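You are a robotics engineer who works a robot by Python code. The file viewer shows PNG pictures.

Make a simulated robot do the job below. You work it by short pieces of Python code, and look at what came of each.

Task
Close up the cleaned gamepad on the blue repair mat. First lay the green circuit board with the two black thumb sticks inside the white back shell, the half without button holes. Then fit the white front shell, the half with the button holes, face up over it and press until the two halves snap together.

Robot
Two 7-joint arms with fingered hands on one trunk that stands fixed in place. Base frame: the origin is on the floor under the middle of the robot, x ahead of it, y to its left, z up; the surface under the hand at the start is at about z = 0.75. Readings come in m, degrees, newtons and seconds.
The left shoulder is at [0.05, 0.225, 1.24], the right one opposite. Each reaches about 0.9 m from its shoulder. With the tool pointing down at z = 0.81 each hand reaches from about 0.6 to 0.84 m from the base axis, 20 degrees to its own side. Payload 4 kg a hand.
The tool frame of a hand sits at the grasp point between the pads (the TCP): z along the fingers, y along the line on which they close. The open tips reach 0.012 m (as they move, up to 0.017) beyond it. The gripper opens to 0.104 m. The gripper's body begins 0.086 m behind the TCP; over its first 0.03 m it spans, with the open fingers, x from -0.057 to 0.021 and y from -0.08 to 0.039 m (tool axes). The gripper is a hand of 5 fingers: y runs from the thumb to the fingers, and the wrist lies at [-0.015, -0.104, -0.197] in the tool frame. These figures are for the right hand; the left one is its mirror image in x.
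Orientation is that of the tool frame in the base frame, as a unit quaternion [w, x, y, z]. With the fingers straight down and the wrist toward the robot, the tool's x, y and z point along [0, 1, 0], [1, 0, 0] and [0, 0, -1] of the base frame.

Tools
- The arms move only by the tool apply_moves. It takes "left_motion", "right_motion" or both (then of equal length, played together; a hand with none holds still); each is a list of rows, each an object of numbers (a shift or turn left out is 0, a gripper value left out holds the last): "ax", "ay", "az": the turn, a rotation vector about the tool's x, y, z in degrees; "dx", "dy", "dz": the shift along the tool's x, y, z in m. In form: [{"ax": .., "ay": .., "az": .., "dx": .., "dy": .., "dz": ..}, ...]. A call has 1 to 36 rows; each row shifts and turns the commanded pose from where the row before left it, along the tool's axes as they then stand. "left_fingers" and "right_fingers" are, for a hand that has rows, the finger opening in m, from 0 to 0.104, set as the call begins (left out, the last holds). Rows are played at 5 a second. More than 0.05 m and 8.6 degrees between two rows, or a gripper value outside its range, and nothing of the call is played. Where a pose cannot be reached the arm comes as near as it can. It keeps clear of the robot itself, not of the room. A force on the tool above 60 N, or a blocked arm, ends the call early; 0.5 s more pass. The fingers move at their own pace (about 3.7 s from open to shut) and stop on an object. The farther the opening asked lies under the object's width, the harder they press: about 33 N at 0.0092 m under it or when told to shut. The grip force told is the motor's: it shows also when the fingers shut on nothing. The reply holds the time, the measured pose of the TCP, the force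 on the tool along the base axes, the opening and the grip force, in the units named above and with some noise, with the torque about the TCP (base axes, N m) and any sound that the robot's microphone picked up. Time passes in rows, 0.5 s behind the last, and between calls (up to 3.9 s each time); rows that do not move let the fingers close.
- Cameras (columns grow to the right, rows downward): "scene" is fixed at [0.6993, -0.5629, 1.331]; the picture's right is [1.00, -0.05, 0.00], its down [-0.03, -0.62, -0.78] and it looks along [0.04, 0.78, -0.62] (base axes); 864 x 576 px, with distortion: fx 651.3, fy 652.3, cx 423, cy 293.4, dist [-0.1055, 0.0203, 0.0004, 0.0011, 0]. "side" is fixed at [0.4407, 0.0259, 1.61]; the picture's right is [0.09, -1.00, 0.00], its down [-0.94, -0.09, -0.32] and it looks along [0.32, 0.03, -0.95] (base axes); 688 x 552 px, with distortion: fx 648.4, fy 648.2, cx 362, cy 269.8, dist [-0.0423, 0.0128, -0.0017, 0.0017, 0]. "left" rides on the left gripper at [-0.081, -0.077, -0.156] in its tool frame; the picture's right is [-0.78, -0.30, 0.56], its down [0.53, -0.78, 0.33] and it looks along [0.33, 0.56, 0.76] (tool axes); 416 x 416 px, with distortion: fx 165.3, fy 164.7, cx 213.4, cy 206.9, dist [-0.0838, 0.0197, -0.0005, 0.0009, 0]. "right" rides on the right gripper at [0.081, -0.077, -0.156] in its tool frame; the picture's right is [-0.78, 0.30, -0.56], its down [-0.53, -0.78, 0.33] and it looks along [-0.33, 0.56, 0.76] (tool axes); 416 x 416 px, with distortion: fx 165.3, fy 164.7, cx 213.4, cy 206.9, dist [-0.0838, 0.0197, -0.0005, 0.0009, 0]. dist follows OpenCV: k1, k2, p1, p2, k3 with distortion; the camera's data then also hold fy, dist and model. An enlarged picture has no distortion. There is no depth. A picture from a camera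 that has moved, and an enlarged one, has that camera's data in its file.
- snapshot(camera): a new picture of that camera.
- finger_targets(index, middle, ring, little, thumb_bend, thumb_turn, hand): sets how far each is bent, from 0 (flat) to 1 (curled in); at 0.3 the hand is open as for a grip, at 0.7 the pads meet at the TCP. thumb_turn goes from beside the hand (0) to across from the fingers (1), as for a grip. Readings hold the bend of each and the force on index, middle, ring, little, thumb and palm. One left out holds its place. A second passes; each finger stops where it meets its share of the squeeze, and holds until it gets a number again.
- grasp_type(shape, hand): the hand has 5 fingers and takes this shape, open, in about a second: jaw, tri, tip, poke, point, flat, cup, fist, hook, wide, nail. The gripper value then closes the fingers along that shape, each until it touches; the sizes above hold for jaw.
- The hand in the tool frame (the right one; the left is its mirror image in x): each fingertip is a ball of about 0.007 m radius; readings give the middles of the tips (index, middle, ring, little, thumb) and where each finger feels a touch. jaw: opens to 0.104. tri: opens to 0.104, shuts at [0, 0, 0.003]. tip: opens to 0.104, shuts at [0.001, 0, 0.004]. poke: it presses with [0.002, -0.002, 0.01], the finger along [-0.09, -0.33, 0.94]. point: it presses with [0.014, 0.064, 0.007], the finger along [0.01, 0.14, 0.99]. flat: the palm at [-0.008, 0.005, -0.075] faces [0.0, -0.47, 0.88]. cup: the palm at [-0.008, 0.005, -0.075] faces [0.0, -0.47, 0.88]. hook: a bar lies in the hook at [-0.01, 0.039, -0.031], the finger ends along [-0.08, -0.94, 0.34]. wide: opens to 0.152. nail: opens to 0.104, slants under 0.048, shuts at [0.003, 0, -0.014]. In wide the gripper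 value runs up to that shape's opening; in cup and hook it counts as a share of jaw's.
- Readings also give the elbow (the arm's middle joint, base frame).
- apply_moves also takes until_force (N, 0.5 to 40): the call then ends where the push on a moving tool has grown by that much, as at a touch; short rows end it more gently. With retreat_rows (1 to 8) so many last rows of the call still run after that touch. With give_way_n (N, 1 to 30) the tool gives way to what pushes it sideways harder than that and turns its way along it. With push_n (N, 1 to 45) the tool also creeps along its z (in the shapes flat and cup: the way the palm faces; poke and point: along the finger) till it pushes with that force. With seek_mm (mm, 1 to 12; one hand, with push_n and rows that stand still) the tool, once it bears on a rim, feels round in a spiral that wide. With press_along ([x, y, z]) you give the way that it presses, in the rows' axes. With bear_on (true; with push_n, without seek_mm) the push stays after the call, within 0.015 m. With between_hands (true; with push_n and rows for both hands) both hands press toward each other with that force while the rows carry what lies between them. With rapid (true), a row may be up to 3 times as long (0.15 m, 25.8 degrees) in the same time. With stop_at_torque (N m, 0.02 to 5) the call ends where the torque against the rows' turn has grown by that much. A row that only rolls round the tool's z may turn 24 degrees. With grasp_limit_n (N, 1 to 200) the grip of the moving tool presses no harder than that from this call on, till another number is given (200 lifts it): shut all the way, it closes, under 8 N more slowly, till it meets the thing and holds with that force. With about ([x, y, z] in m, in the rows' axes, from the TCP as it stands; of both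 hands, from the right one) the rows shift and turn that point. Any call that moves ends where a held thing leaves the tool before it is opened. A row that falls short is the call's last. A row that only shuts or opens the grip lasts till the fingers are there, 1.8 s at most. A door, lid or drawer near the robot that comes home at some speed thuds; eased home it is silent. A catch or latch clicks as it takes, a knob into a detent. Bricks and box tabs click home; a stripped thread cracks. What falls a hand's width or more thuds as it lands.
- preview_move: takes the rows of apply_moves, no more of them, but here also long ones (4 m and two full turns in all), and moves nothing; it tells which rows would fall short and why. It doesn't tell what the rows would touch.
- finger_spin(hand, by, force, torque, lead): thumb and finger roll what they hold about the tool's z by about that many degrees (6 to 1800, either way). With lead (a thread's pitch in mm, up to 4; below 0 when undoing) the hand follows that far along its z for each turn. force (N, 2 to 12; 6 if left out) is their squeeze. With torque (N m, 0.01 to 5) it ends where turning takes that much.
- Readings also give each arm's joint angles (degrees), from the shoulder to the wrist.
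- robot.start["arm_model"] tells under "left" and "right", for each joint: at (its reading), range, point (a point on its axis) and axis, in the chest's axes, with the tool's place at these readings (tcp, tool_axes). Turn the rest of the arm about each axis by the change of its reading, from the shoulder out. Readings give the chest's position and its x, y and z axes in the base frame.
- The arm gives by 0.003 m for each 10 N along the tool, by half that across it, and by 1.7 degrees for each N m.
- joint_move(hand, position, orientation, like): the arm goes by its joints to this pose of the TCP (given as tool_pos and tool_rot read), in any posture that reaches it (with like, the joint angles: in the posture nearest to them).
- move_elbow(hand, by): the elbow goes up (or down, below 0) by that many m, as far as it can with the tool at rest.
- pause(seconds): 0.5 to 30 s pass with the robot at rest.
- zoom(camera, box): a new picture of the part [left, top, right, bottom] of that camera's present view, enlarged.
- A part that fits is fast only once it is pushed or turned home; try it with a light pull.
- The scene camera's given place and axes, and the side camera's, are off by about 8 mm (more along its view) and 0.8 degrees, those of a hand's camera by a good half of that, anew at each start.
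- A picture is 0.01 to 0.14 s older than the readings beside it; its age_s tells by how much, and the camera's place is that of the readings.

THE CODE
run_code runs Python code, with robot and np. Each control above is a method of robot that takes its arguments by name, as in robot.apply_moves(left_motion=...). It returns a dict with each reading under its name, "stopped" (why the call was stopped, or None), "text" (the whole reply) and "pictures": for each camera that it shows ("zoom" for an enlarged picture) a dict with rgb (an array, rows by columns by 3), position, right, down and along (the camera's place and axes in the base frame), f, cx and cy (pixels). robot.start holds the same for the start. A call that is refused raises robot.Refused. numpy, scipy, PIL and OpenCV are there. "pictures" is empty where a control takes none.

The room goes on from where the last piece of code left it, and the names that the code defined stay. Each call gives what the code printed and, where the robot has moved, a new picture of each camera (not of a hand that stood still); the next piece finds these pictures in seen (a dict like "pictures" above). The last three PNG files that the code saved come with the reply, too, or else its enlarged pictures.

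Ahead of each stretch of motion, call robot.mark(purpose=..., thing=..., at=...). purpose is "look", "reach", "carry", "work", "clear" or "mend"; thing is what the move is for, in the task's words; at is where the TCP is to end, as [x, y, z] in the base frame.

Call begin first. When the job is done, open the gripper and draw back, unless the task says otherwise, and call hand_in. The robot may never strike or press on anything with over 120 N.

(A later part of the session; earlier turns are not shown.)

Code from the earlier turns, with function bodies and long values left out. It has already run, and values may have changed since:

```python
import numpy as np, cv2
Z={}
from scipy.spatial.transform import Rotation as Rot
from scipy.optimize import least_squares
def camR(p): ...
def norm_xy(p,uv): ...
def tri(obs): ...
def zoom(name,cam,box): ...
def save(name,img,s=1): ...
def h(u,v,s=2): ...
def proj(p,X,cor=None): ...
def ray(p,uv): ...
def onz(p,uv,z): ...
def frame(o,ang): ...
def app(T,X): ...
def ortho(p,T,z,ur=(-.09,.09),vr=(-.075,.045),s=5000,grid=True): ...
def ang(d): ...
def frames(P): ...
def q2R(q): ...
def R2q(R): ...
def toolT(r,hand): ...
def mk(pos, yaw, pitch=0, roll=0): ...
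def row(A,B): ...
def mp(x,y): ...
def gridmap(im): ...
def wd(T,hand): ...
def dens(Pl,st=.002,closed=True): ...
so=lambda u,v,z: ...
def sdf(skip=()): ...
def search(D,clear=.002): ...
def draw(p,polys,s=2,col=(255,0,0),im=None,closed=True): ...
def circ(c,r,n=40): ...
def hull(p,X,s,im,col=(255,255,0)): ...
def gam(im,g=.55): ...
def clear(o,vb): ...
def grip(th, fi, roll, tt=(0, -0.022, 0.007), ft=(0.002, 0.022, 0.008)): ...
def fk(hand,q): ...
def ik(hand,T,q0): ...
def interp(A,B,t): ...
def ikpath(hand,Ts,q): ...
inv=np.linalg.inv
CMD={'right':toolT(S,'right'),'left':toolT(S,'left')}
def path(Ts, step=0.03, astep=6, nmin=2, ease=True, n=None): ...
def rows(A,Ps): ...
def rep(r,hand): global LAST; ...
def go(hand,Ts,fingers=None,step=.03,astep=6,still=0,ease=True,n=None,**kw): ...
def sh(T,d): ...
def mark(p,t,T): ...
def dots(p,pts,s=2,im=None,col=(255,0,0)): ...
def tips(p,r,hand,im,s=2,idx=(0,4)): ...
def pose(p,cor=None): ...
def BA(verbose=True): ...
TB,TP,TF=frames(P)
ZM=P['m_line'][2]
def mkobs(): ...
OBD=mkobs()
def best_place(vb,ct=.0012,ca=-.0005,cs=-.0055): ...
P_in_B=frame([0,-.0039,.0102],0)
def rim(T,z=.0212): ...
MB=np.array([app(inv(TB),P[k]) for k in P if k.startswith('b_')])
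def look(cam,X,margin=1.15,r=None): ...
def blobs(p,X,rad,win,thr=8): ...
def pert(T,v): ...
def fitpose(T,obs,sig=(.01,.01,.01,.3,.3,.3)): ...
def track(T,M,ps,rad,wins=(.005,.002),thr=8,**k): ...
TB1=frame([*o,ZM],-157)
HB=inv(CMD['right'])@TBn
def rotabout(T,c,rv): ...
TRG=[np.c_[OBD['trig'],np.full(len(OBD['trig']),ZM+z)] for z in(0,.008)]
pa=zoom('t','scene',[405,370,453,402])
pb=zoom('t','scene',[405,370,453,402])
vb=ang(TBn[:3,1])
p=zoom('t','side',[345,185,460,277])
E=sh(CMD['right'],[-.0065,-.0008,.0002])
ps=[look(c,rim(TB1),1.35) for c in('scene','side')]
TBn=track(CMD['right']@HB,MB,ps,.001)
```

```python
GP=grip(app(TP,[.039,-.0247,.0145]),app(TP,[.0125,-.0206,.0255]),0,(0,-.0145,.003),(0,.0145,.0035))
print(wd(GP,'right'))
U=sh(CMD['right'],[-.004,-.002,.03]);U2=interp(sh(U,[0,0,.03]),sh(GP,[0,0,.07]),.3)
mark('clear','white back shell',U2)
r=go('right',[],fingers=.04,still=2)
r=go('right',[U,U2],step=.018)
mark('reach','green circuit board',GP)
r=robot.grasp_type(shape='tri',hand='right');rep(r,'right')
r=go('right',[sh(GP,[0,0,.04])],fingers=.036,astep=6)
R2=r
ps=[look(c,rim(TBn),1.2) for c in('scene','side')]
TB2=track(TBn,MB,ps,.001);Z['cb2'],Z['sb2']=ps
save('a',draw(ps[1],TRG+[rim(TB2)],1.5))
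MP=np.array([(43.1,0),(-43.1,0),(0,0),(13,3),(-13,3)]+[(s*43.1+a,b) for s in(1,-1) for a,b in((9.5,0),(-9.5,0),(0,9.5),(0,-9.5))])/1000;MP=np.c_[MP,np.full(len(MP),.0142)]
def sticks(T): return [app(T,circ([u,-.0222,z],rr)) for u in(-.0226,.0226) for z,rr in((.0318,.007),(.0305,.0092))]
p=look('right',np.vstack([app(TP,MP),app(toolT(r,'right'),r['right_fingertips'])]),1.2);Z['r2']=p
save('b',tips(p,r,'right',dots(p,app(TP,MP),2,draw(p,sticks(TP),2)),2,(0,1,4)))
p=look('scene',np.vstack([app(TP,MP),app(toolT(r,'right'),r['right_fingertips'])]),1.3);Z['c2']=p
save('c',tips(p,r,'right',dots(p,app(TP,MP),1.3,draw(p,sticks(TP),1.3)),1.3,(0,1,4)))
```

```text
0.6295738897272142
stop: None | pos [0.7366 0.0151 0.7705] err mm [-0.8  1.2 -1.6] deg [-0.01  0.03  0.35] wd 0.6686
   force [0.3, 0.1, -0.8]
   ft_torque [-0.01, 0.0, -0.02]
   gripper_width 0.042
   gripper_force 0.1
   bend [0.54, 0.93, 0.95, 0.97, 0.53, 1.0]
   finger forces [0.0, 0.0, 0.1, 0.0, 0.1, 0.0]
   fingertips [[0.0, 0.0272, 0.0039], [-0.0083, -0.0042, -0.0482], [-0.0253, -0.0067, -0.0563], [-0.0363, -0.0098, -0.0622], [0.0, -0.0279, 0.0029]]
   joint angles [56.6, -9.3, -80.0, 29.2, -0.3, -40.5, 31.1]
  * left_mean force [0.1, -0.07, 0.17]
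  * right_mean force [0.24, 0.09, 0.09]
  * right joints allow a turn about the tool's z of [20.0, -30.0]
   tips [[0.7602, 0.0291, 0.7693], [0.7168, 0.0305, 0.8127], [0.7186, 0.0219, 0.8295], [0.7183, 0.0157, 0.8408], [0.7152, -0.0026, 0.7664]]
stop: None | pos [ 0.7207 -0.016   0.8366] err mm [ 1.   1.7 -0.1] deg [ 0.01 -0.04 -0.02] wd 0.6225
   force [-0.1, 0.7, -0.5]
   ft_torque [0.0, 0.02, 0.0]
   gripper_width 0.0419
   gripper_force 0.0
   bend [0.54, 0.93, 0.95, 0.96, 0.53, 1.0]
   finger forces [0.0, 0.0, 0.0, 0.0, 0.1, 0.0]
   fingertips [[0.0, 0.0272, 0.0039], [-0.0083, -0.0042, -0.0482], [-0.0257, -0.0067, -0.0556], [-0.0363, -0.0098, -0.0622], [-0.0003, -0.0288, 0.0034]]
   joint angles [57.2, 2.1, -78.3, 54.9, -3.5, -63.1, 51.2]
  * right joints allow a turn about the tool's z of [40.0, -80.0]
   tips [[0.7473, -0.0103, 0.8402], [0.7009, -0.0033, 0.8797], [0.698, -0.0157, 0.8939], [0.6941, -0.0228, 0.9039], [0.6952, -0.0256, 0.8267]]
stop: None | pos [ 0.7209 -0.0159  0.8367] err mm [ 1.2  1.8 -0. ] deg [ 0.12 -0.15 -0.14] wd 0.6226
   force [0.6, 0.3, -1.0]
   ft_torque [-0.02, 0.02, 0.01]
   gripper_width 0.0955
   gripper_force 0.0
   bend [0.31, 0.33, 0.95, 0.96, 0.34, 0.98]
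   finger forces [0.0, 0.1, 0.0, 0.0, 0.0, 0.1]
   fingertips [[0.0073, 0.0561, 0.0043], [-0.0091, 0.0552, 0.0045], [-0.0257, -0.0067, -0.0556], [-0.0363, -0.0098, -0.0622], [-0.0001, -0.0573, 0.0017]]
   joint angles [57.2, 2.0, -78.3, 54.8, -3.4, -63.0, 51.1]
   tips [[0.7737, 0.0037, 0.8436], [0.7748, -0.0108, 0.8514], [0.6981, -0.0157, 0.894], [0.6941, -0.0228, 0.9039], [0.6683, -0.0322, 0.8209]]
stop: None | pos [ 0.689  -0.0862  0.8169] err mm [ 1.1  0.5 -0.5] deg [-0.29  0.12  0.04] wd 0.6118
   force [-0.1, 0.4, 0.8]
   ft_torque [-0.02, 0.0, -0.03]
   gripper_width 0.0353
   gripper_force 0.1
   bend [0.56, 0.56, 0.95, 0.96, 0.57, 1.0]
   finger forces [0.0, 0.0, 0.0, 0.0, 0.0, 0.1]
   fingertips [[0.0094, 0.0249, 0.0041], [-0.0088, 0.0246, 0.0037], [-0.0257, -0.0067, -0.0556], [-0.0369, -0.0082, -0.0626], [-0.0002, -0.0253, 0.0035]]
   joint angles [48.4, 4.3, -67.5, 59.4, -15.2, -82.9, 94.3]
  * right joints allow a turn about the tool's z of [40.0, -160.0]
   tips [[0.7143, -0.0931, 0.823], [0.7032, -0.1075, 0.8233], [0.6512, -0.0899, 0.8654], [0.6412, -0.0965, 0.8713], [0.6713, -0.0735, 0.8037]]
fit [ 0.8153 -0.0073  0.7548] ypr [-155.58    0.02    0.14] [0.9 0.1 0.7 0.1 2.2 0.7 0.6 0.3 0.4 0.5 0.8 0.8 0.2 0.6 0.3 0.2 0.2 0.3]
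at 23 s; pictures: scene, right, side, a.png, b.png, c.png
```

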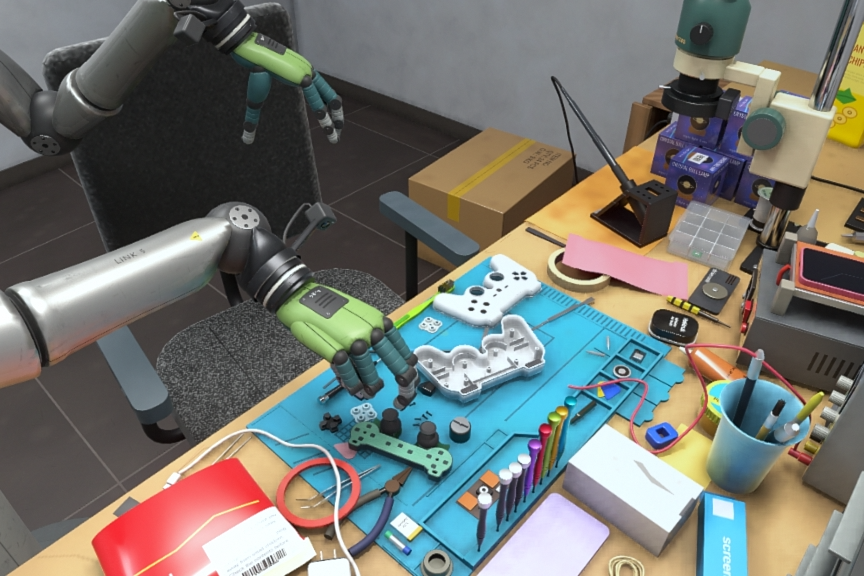

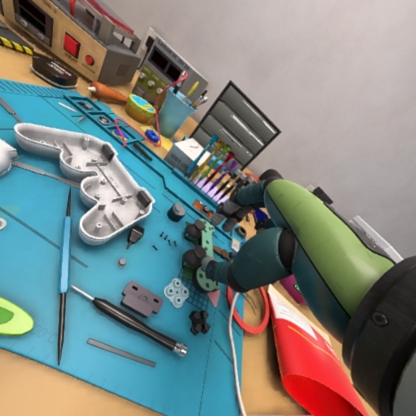

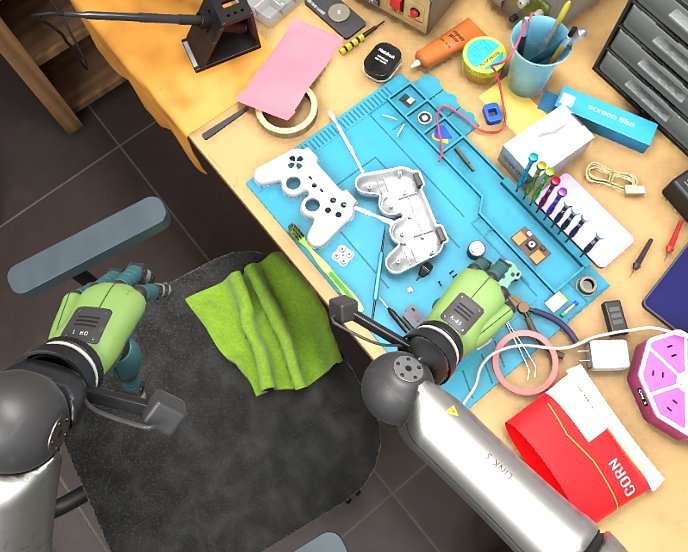

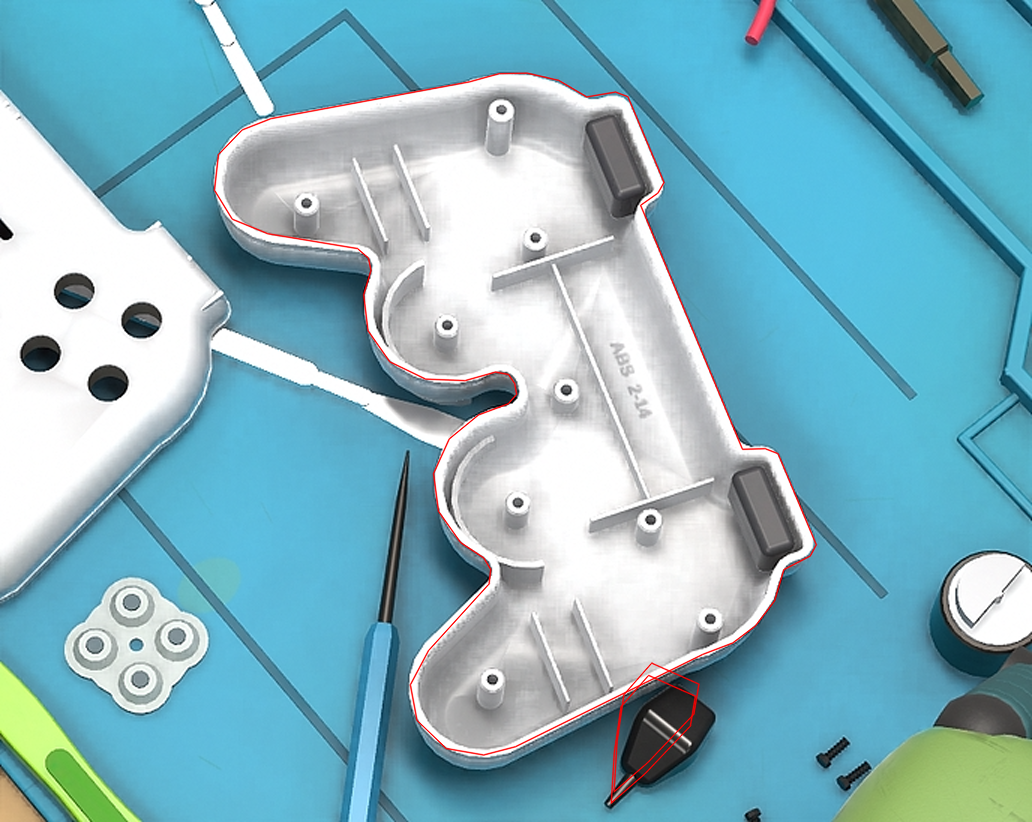

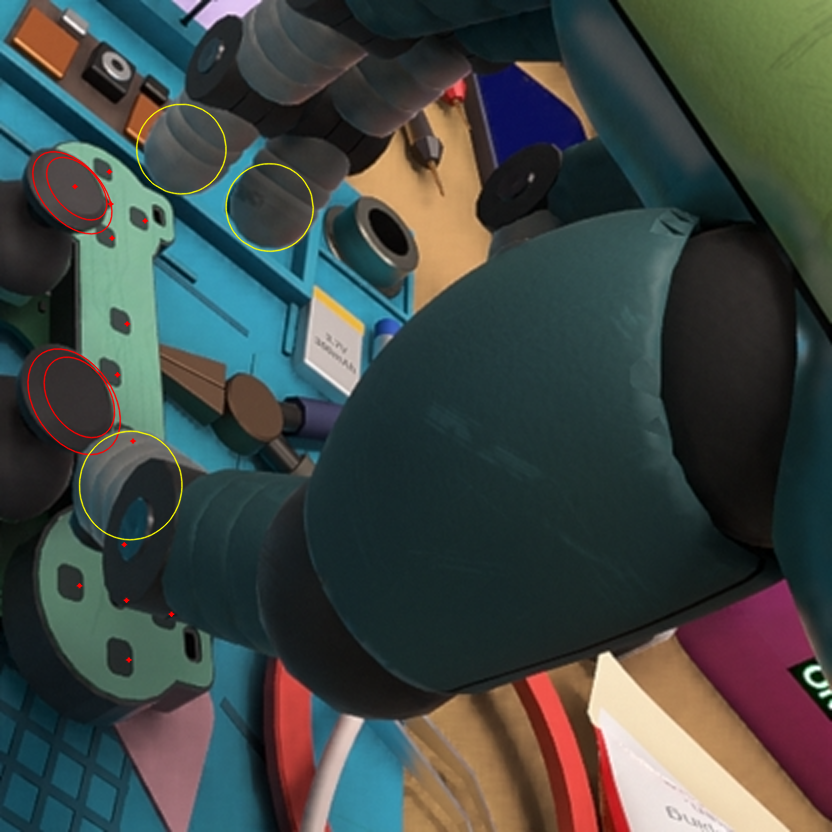

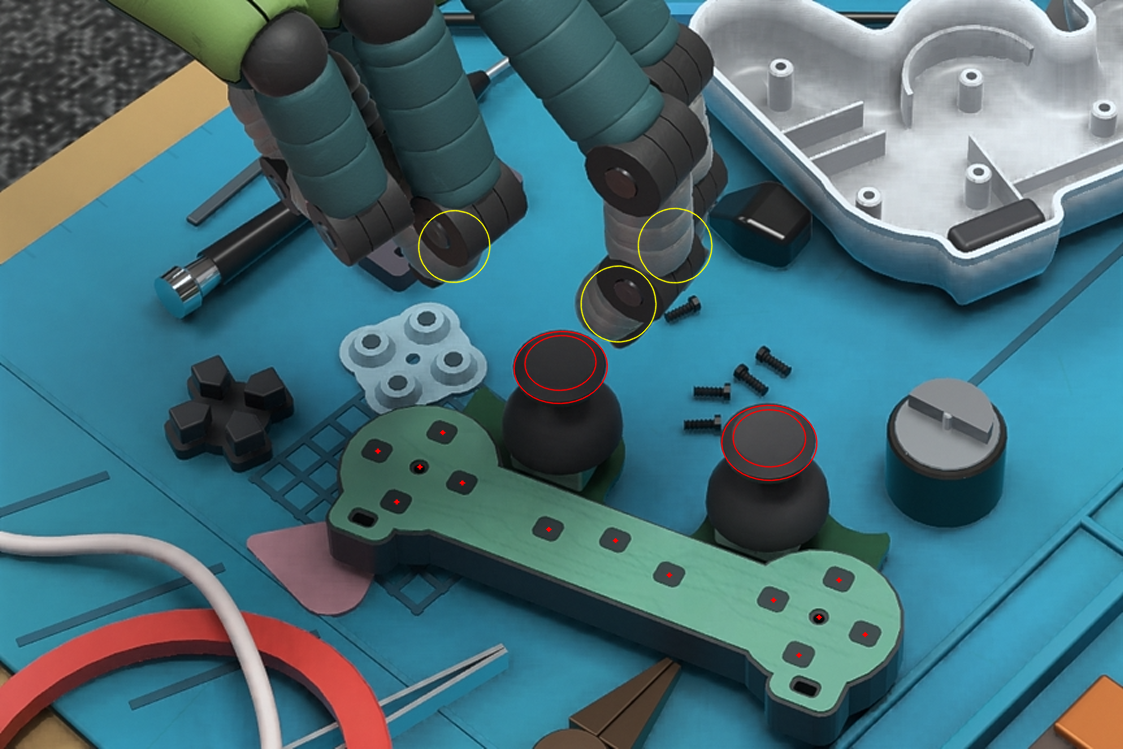

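```python
def handfit(p,obs):
    T=p['T'].copy()
    def f(v):
        q=dict(p,T=sh(T,v));return np.r_[np.concatenate([proj(q,x)-uv for x,uv in obs]),v/.001]
    s=least_squares(f,np.zeros(3),x_scale=.001);print('hand offset mm',np.round(s.x*1000,1),np.round(s.fun[:-3],1));return s.x
W=app(TP,MP);uv=proj(Z['r2'],W);obs=[]
for q in[(120,320),(110,372),(70,582),(120,657),(139,217),(103,168)]:
    q=np.array(h(*q));obs.append((W[np.linalg.norm(uv-q,axis=1).argmin()],q))
off=handfit(Z['r2'],obs)
err=toolT(R2,'right')[:3,3]+off-CMD['right'][:3,3];print(err)
GP=grip(app(TP,[.0395,-.0248,.0145]),app(TP,[.0118,-.0205,.0255]),0,(0,-.015,.003),(0.0002,.015,.0035))
print('at seat',wd(TB2@P_in_B@inv(TP)@GP,'right'))
E=sh(GP,-err*.8);mark('reach','green circuit board',E)
r=go('right',[E],step=.012,until_force=4)
print(app(inv(TP)@sh(toolT(r,'right'),off),r['right_fingertips'])[[0,1,4]])
p=look('right',np.vstack([app(TP,MP)]+sticks(TP)+[app(TP,[[0,-.04,0],[.045,-.035,0]])]),1.15)
save('b',gam(tips(p,r,'right',dots(p,app(TP,MP),2,draw(p,sticks(TP),2)),2,(0,1,4)),.7))
p=look('scene',np.vstack([app(TP,MP),app(toolT(r,'right'),r['right_fingertips'])]),1.1)
save('c',gam(tips(p,r,'right',dots(p,app(TP,MP),1.3,draw(p,sticks(TP),1.3)),1.3,(0,1,4)),.7))
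```

```text
hand offset mm [-0.9 -1.2  0.3] [ 0.1  0.3  0.  -0.3  0.4  0.1  0.  -0.3 -0.1  0.3 -0.   0.3]
[ 0.0002 -0.0007 -0.0002]
at seat 0.6693129108095148
stop: None | pos [ 0.6864 -0.086   0.7762] err mm [-1.3  0.3 -1.4] deg [ 0.22 -0.17 -0.06] wd 0.6290
   force [-0.8, 0.0, 0.3]
   ft_torque [0.03, 0.02, 0.04]
   gripper_width 0.0353
   gripper_force 0.1
   bend [0.56, 0.56, 0.95, 0.96, 0.57, 1.0]
   finger forces [0.0, 0.0, 0.0, 0.1, 0.2, 0.0]
   fingertips [[0.0094, 0.0249, 0.0041], [-0.0088, 0.0246, 0.0037], [-0.0257, -0.0067, -0.0556], [-0.0369, -0.0082, -0.0626], [-0.0002, -0.0253, 0.0035]]
   joint angles [46.7, 1.8, -67.5, 51.9, -16.7, -77.7, 97.9]
  * right joints allow a turn about the tool's z of [30.0, -90.0]
   tips [[0.7117, -0.0933, 0.782], [0.7004, -0.1076, 0.7821], [0.6489, -0.0904, 0.8249], [0.6389, -0.097, 0.8307], [0.6687, -0.0728, 0.7633]]
[[ 0.0031 -0.0266  0.0278]
 [ 0.0065 -0.0087  0.0279]
 [ 0.0507 -0.0248  0.0092]]
at 25 s; pictures: scene, right, side, b.png, c.png
```

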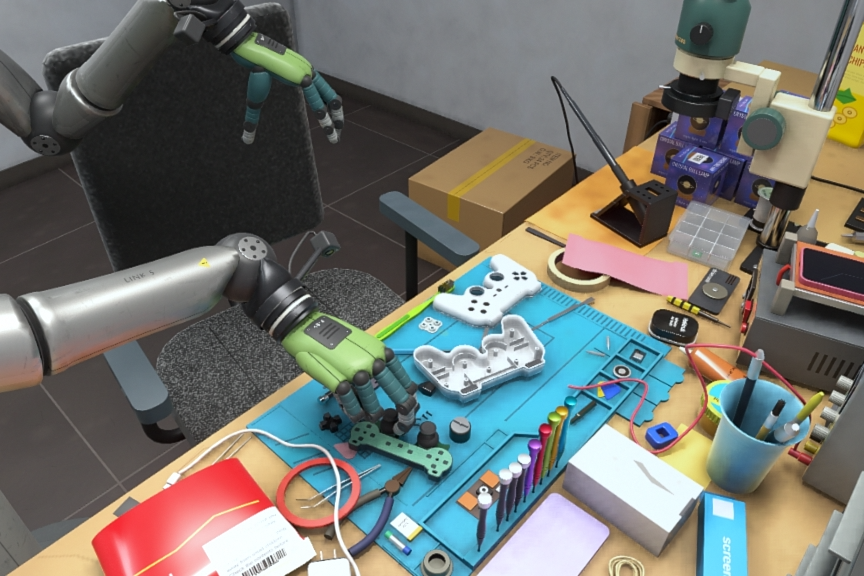

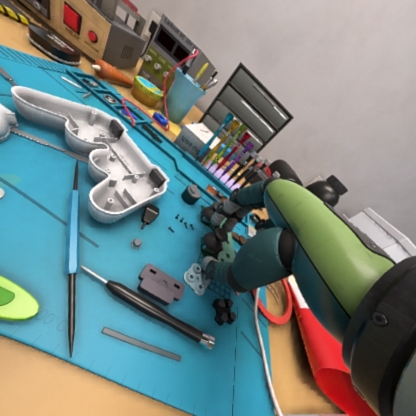

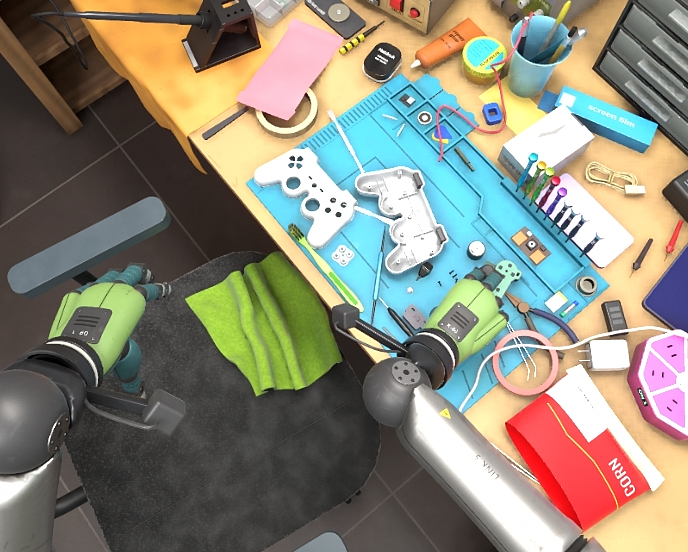

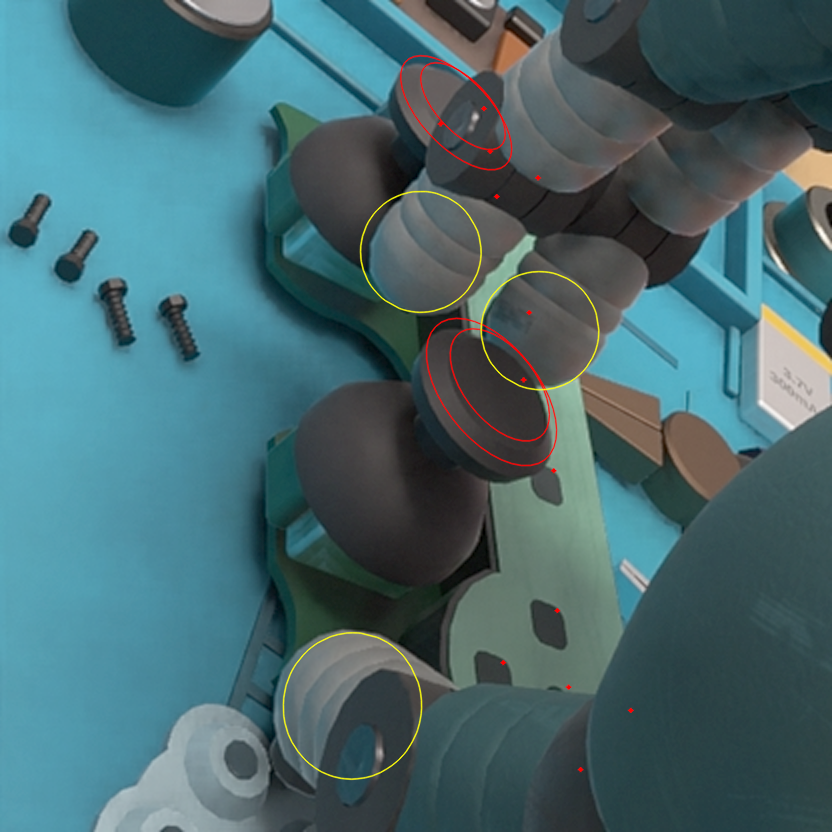

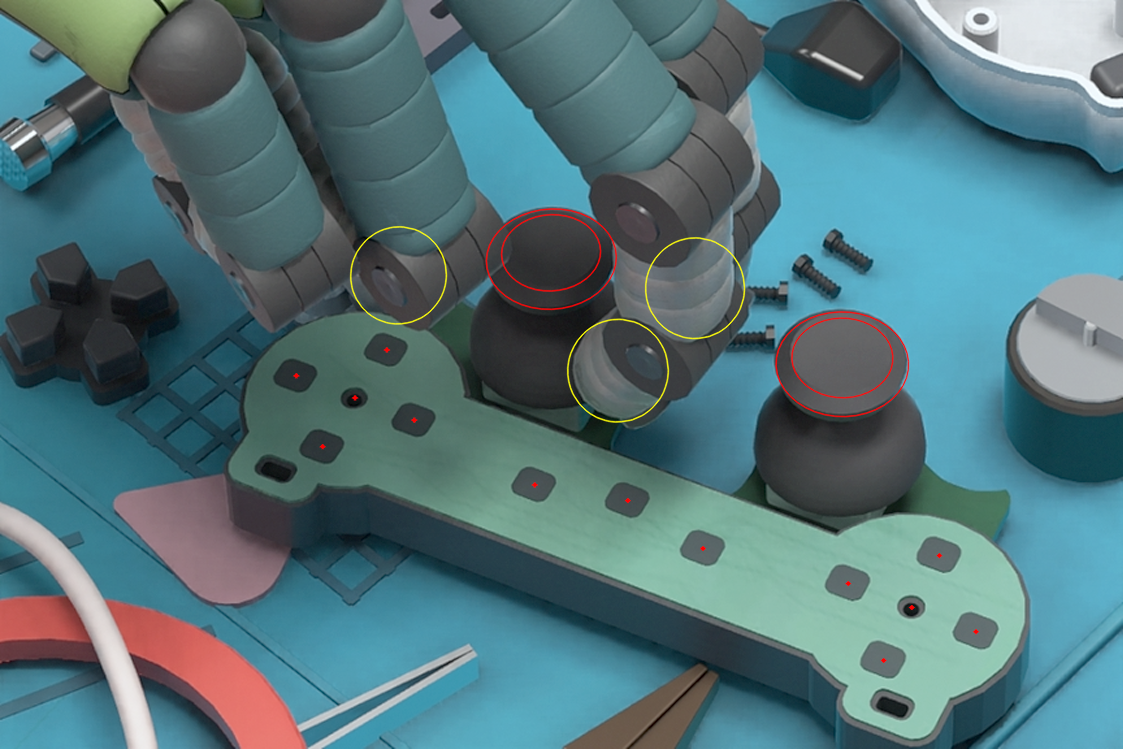

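```python
r=go('right',[],fingers=.004,still=3,grasp_limit_n=15)
def pview(T,r,cams=('scene','side','right'),wins=(.004,.002)):
    X=np.vstack([app(T,MP),app(T,[[.06,.02,0],[-.06,.02,0],[.046,-.035,0],[-.046,-.035,0]])]+sticks(T))
    ps=[look(c,X,1.2,r) for c in cams]
    Tn=track(T,MP[2:],[p for p in ps if p['cam']!='right'],.003,wins=wins,thr=14)
    for n,p in zip('abc',ps):
        s=2 if p['cam']=='right' else 1.3
        save(n,gam(dots(p,app(Tn,MP),s,draw(p,sticks(Tn),s)),.8))
    return Tn,ps
TPn,ps=pview(TP,r)
```

```text
stop: None | pos [ 0.6863 -0.0858  0.7765] err mm [-1.4  0.5 -1.1] deg [ 0.27 -0.02 -0.07] wd 0.6289
   force [0.0, -0.1, 0.5]
   ft_torque [0.02, 0.05, 0.02]
   gripper_width 0.0154
   gripper_force 10.5
   bend [0.67, 0.67, 1.0, 1.0, 0.63, 1.0]
   finger forces [3.6, 4.8, 0.0, 0.1, 6.7, 0.1]
   fingertips [[0.0081, 0.0125, 0.0028], [-0.0079, 0.0113, 0.0033], [-0.0247, -0.007, -0.0623], [-0.0363, -0.0074, -0.0686], [0.0009, -0.0155, 0.0025]]
   joint angles [46.7, 1.8, -67.4, 51.9, -16.7, -77.8, 97.9]
  * left_mean force [0.23, 0.01, -0.05]
  * right_mean force [-0.1, -0.08, 0.36]
  * right_touch [[0.0059, 0.0099, -0.0016], [-0.0048, 0.0093, 0.0075], None, None, [-0.0001, -0.0114, 0.0062]]
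  * right joints allow a turn about the tool's z of [30.0, -90.0]
   tips [[0.7013, -0.0869, 0.7787], [0.6909, -0.0992, 0.7777], [0.6472, -0.0878, 0.8314], [0.638, -0.0954, 0.837], [0.6762, -0.077, 0.7683]]
fit [ 0.6959 -0.1293  0.7628] ypr [154.31  -2.23  61.55] [4.6 0.2 0.1 2.8]
at 27 s; pictures: scene, right, side, a.png, b.png, c.png
```

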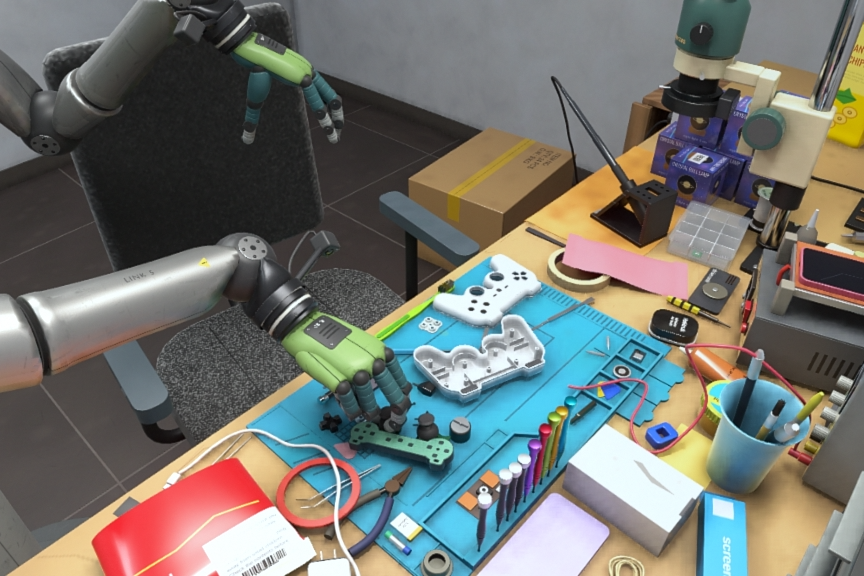

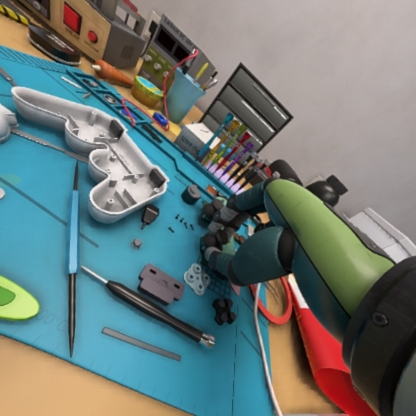

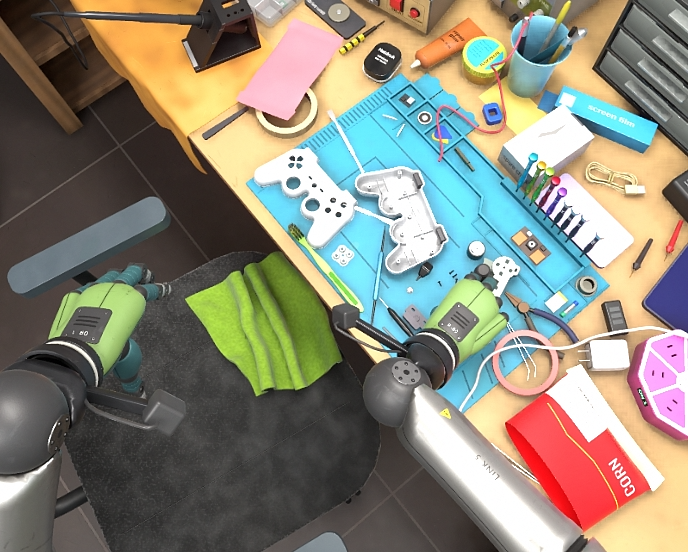

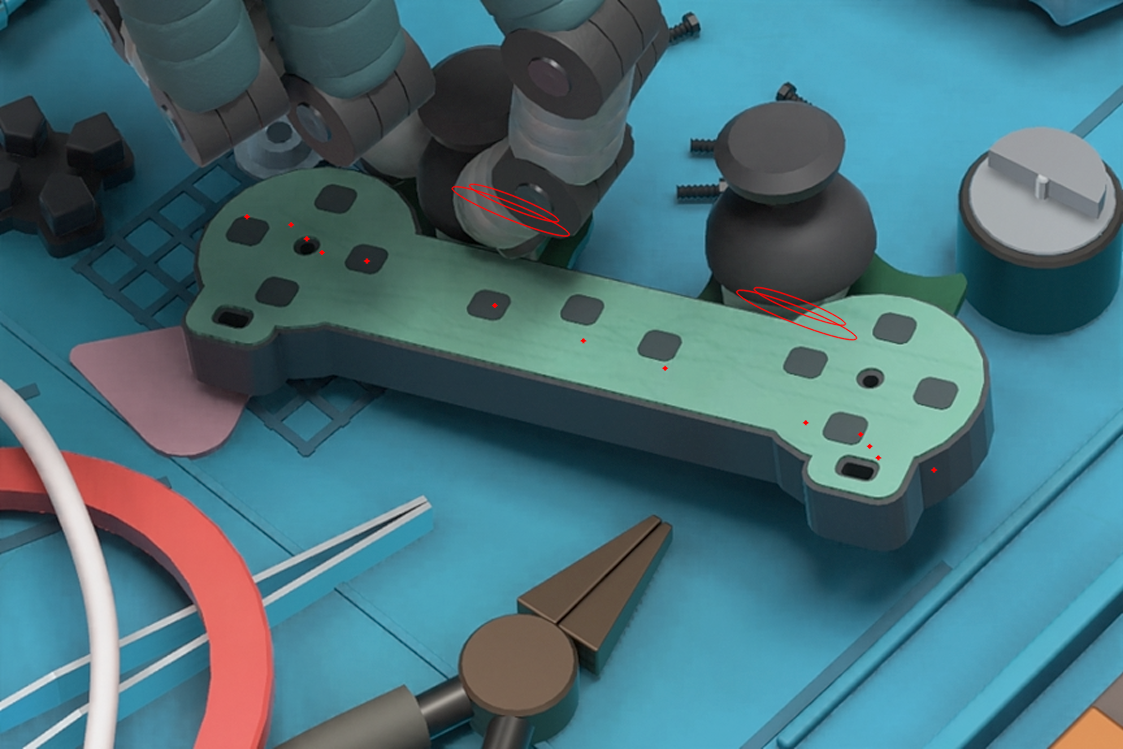

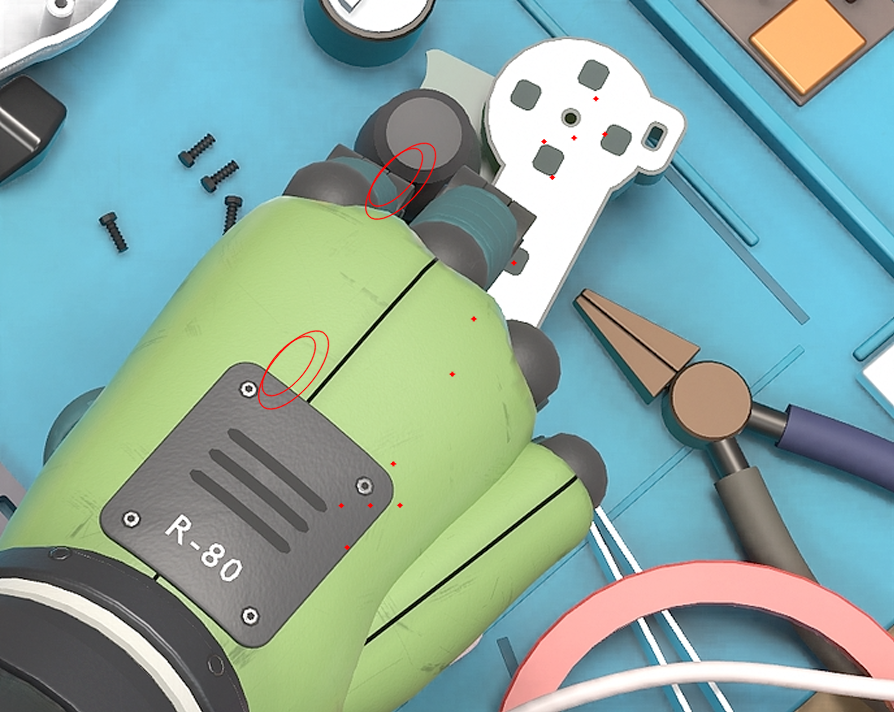

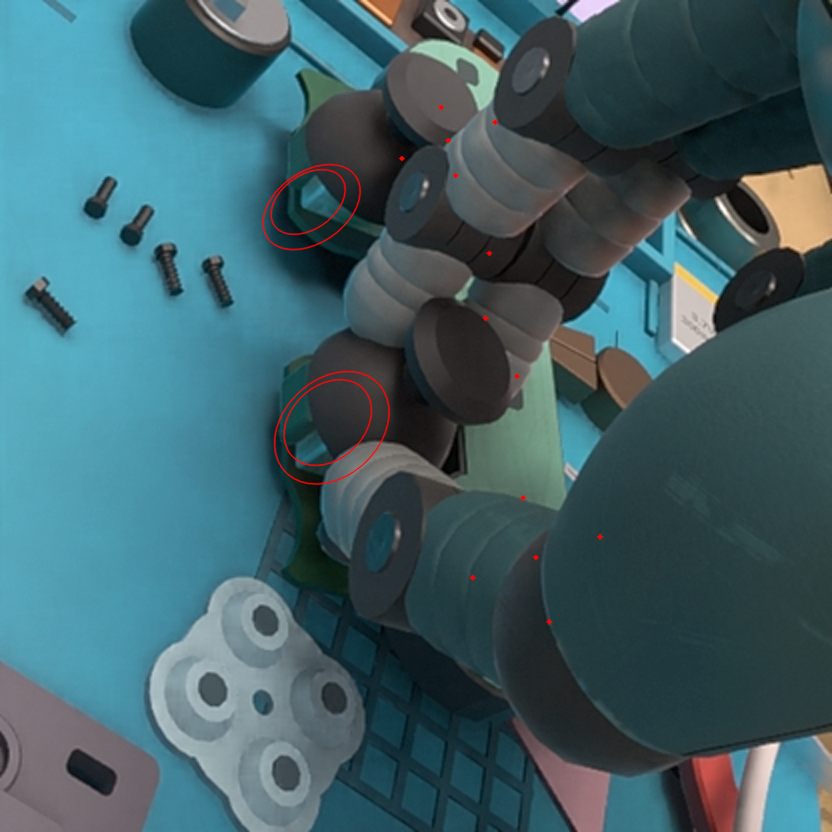

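```python
ia={0:(307,245),1:(871,378),2:(582,310),3:(489,304),4:(659,345),5:(247,231),6:(366,259),7:(277,291),8:(335,198),9:(805,362),10:(936,393),11:(845,428),12:(895,328)}
ib={1:(571,117),9:(548,160),10:(594,75),11:(616,140),12:(526,94)}
obs=[(ps[0],MP[i],np.array(h(*q,1.3))) for i,q in ia.items()]+[(ps[1],MP[i],np.array(h(*q,1.3))) for i,q in ib.items()]
obs+=[(ps[0],np.array([-.0226,-.0222,.0318]),np.array(h(780,139,1.3))),(ps[1],np.array([-.0226,-.0222,.0318]),np.array(h(425,134,1.3)))]
TPn,e=fitpose(TP,obs);print(TPn[:3,3],Rot.from_matrix(TPn[:3,:3]).as_euler('ZYX',degrees=True),e)
HP=inv(CMD['right'])@TPn
print('tips in board',app(inv(HP),LAST['right_fingertips'])[[0,1,4]])
print(wd(TB2@P_in_B@inv(HP),'right'))
for n,p in zip('abc',ps):
    s=2 if p['cam']=='right' else 1.3
    if n=='a':save(n,gam(dots(p,app(TPn,MP),s,draw(p,sticks(TPn),s)),.8))
```

```text
[ 0.7028 -0.1177  0.7598] [155.5274   6.9366   3.0454] [0.6 0.8 0.3 0.6 0.3 0.5 0.4 0.5 0.3 0.5 0.5 0.4 0.5 0.2 0.6 0.6 0.5 0.2 2.4 1.3]
tips in board [[ 0.0101 -0.0264  0.0227]
 [ 0.0145 -0.011   0.0215]
 [ 0.0381 -0.0253  0.0156]]
0.680178938236773
at 27 s; pictures: a.png
```

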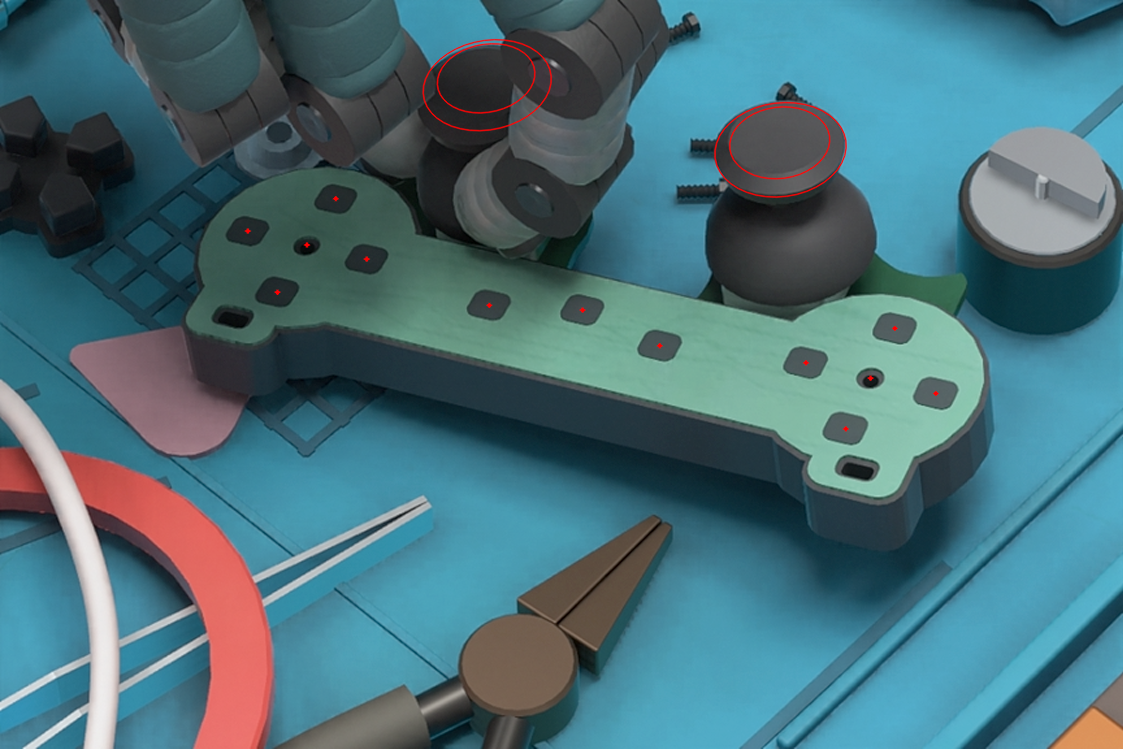

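```python
mark('carry','green circuit board',TB2@P_in_B@inv(HP))
r=go('right',[sh(CMD['right'],[.002,.002,.03])],step=.012)
TPn,ps=pview(CMD['right']@HP,r)
HP2=inv(CMD['right'])@TPn
print('tips in board',app(inv(HP2),LAST['right_fingertips'])[[0,1,4]]);print(wd(TB2@P_in_B@inv(HP2),'right'))
```

```text
stop: None | pos [ 0.6891 -0.0848  0.8065] err mm [-0.6 -0.5 -1.1] deg [ 0.27 -0.02 -0.07] wd 0.6167
   force [0.4, -0.5, -0.1]
   ft_torque [-0.01, -0.02, 0.02]
   gripper_width 0.0107
   gripper_force 13.8
   bend [0.69, 0.69, 1.0, 1.0, 0.65, 1.0]
   finger forces [4.6, 5.7, 0.0, 0.0, 9.1, 0.0]
   fingertips [[0.009, 0.0094, 0.0032], [-0.0101, 0.0095, 0.0032], [-0.0253, -0.0043, -0.0648], [-0.0361, -0.0048, -0.0713], [0.0014, -0.0114, 0.0025]]
   joint angles [47.7, 3.2, -66.0, 57.0, -15.8, -81.2, 94.7]
  * right_touch [[0.0068, 0.0068, 0.0023], [-0.0065, 0.0059, 0.0044], None, None, [0.0, -0.0084, 0.003]]
  * right joints allow a turn about the tool's z of [40.0, -150.0]
   tips [[0.7024, -0.0836, 0.8072], [0.691, -0.0989, 0.8071], [0.6509, -0.0882, 0.8647], [0.6421, -0.0951, 0.8705], [0.6823, -0.0779, 0.7999]]
fit [ 0.7059 -0.1139  0.7924] ypr [158.15   6.48 -11.87] [9.4 0.1 7.2 6.5 3.5 1.5 6.2 0.9 2.6 0.4 2. ]
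tips in board [[ 0.0122 -0.0306  0.0112]
 [ 0.017  -0.0126  0.0155]
 [ 0.0337 -0.0273  0.0069]]
0.6853566498871129
at 28 s; pictures: scene, right, side, a.png, b.png, c.png
```

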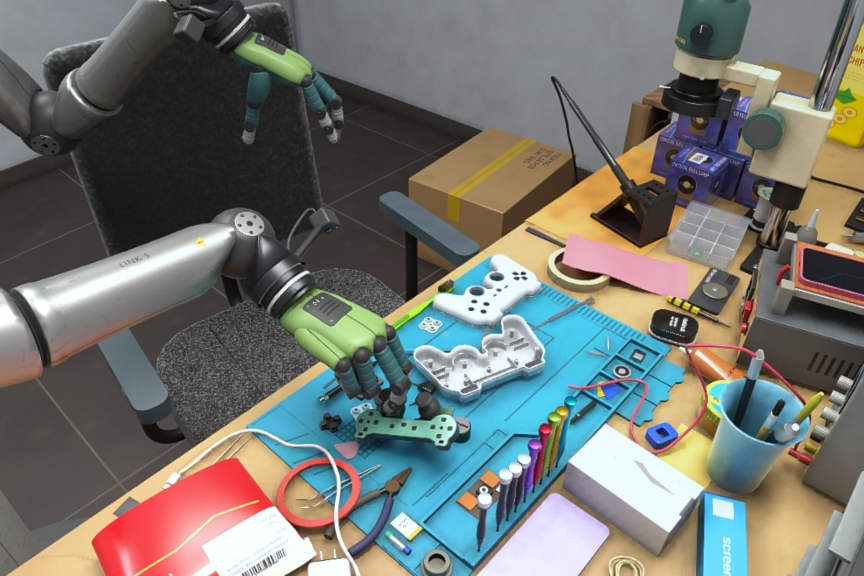

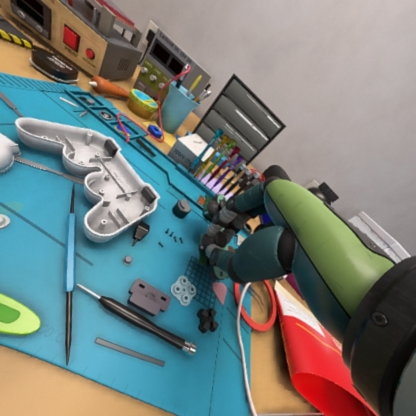

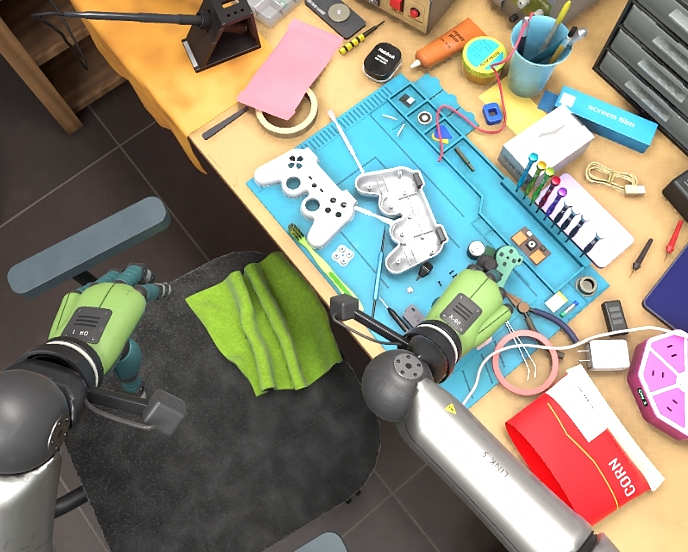

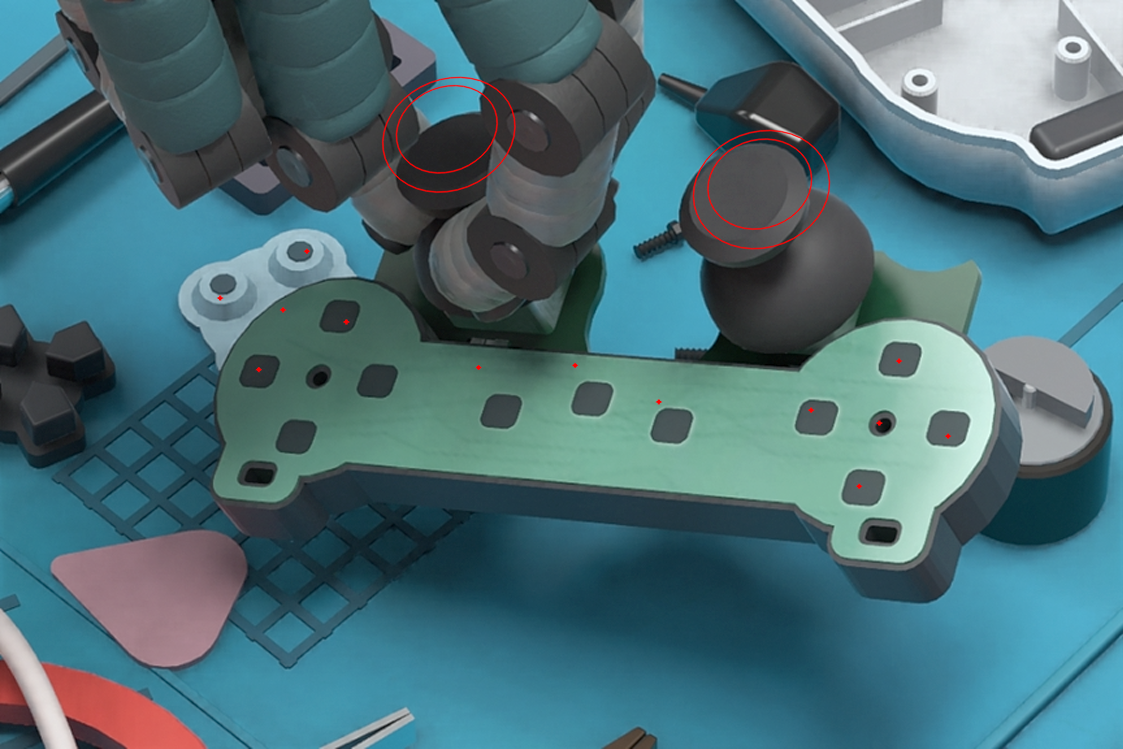

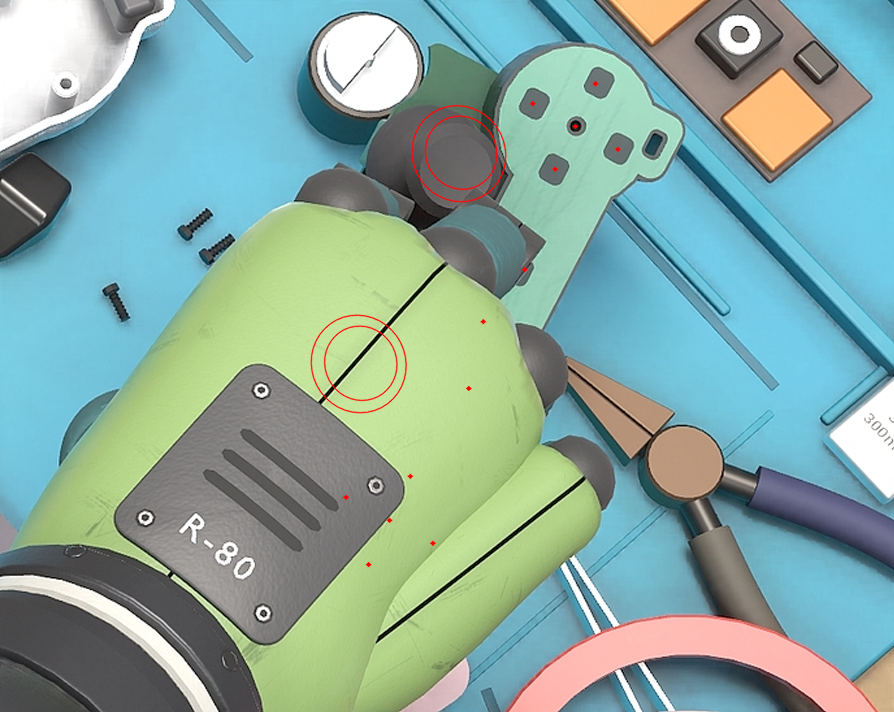

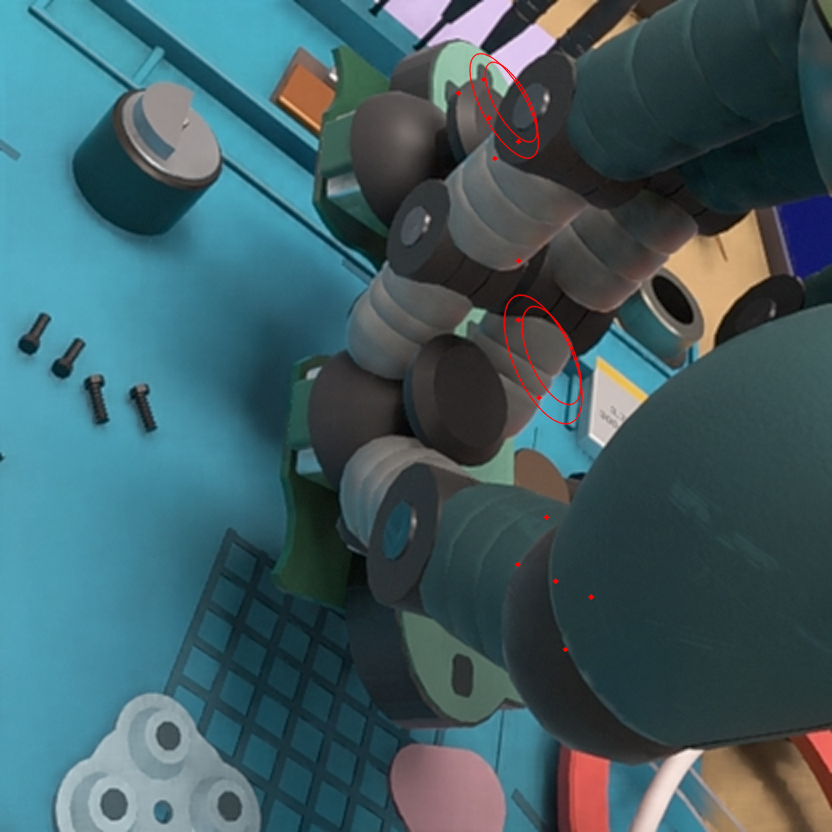

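```python
ia={0:(319,376),1:(883,424),2:(592,399),3:(501,411),4:(672,426),5:(260,371),6:(378,381),7:(297,437),8:(339,316),9:(817,418),10:(948,429),11:(864,488),12:(900,360)}
ib={1:(576,126),9:(554,170),10:(598,82),11:(619,149),12:(534,103)}
obs=[(ps[0],MP[i],np.array(h(*q,1.3))) for i,q in ia.items()]+[(ps[1],MP[i],np.array(h(*q,1.3))) for i,q in ib.items()]
TPn,e=fitpose(CMD['right']@HP,obs);print(TPn[:3,3],Rot.from_matrix(TPn[:3,:3]).as_euler('ZYX',degrees=True),e)
HP=inv(CMD['right'])@TPn
print('tips in board',app(inv(HP),LAST['right_fingertips'])[[0,1,4]])
print(wd(TB2@P_in_B@inv(HP),'right'))
X,e=tri([(ps[0],h(457,160,1.3)),(ps[2],h(461,398))]);print('cap in board',app(inv(TPn),X),e)
for n,p in zip('abc',ps):
    s=2 if p['cam']=='right' else 1.3
    if n!='b':save(n,gam(dots(p,app(TPn,MP),s,draw(p,sticks(TPn),s)),.6))
```

```text
[ 0.7106 -0.1141  0.7855] [156.5607  16.757  -14.6109] [0.4 1.  0.2 0.6 0.3 0.  0.4 0.3 0.7 0.3 0.2 0.6 0.1 1.4 1.8 1.  2.  0.8]
tips in board [[ 0.0119 -0.0315  0.02  ]
 [ 0.0161 -0.0138  0.0259]
 [ 0.0339 -0.0285  0.0197]]
0.699066452677257
cap in board [ 0.0234 -0.0267  0.0296] [np.float64(1.0561151263154191e-05), np.float64(1.0561151262972716e-05)]
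at 28 s; pictures: a.png, c.png
```

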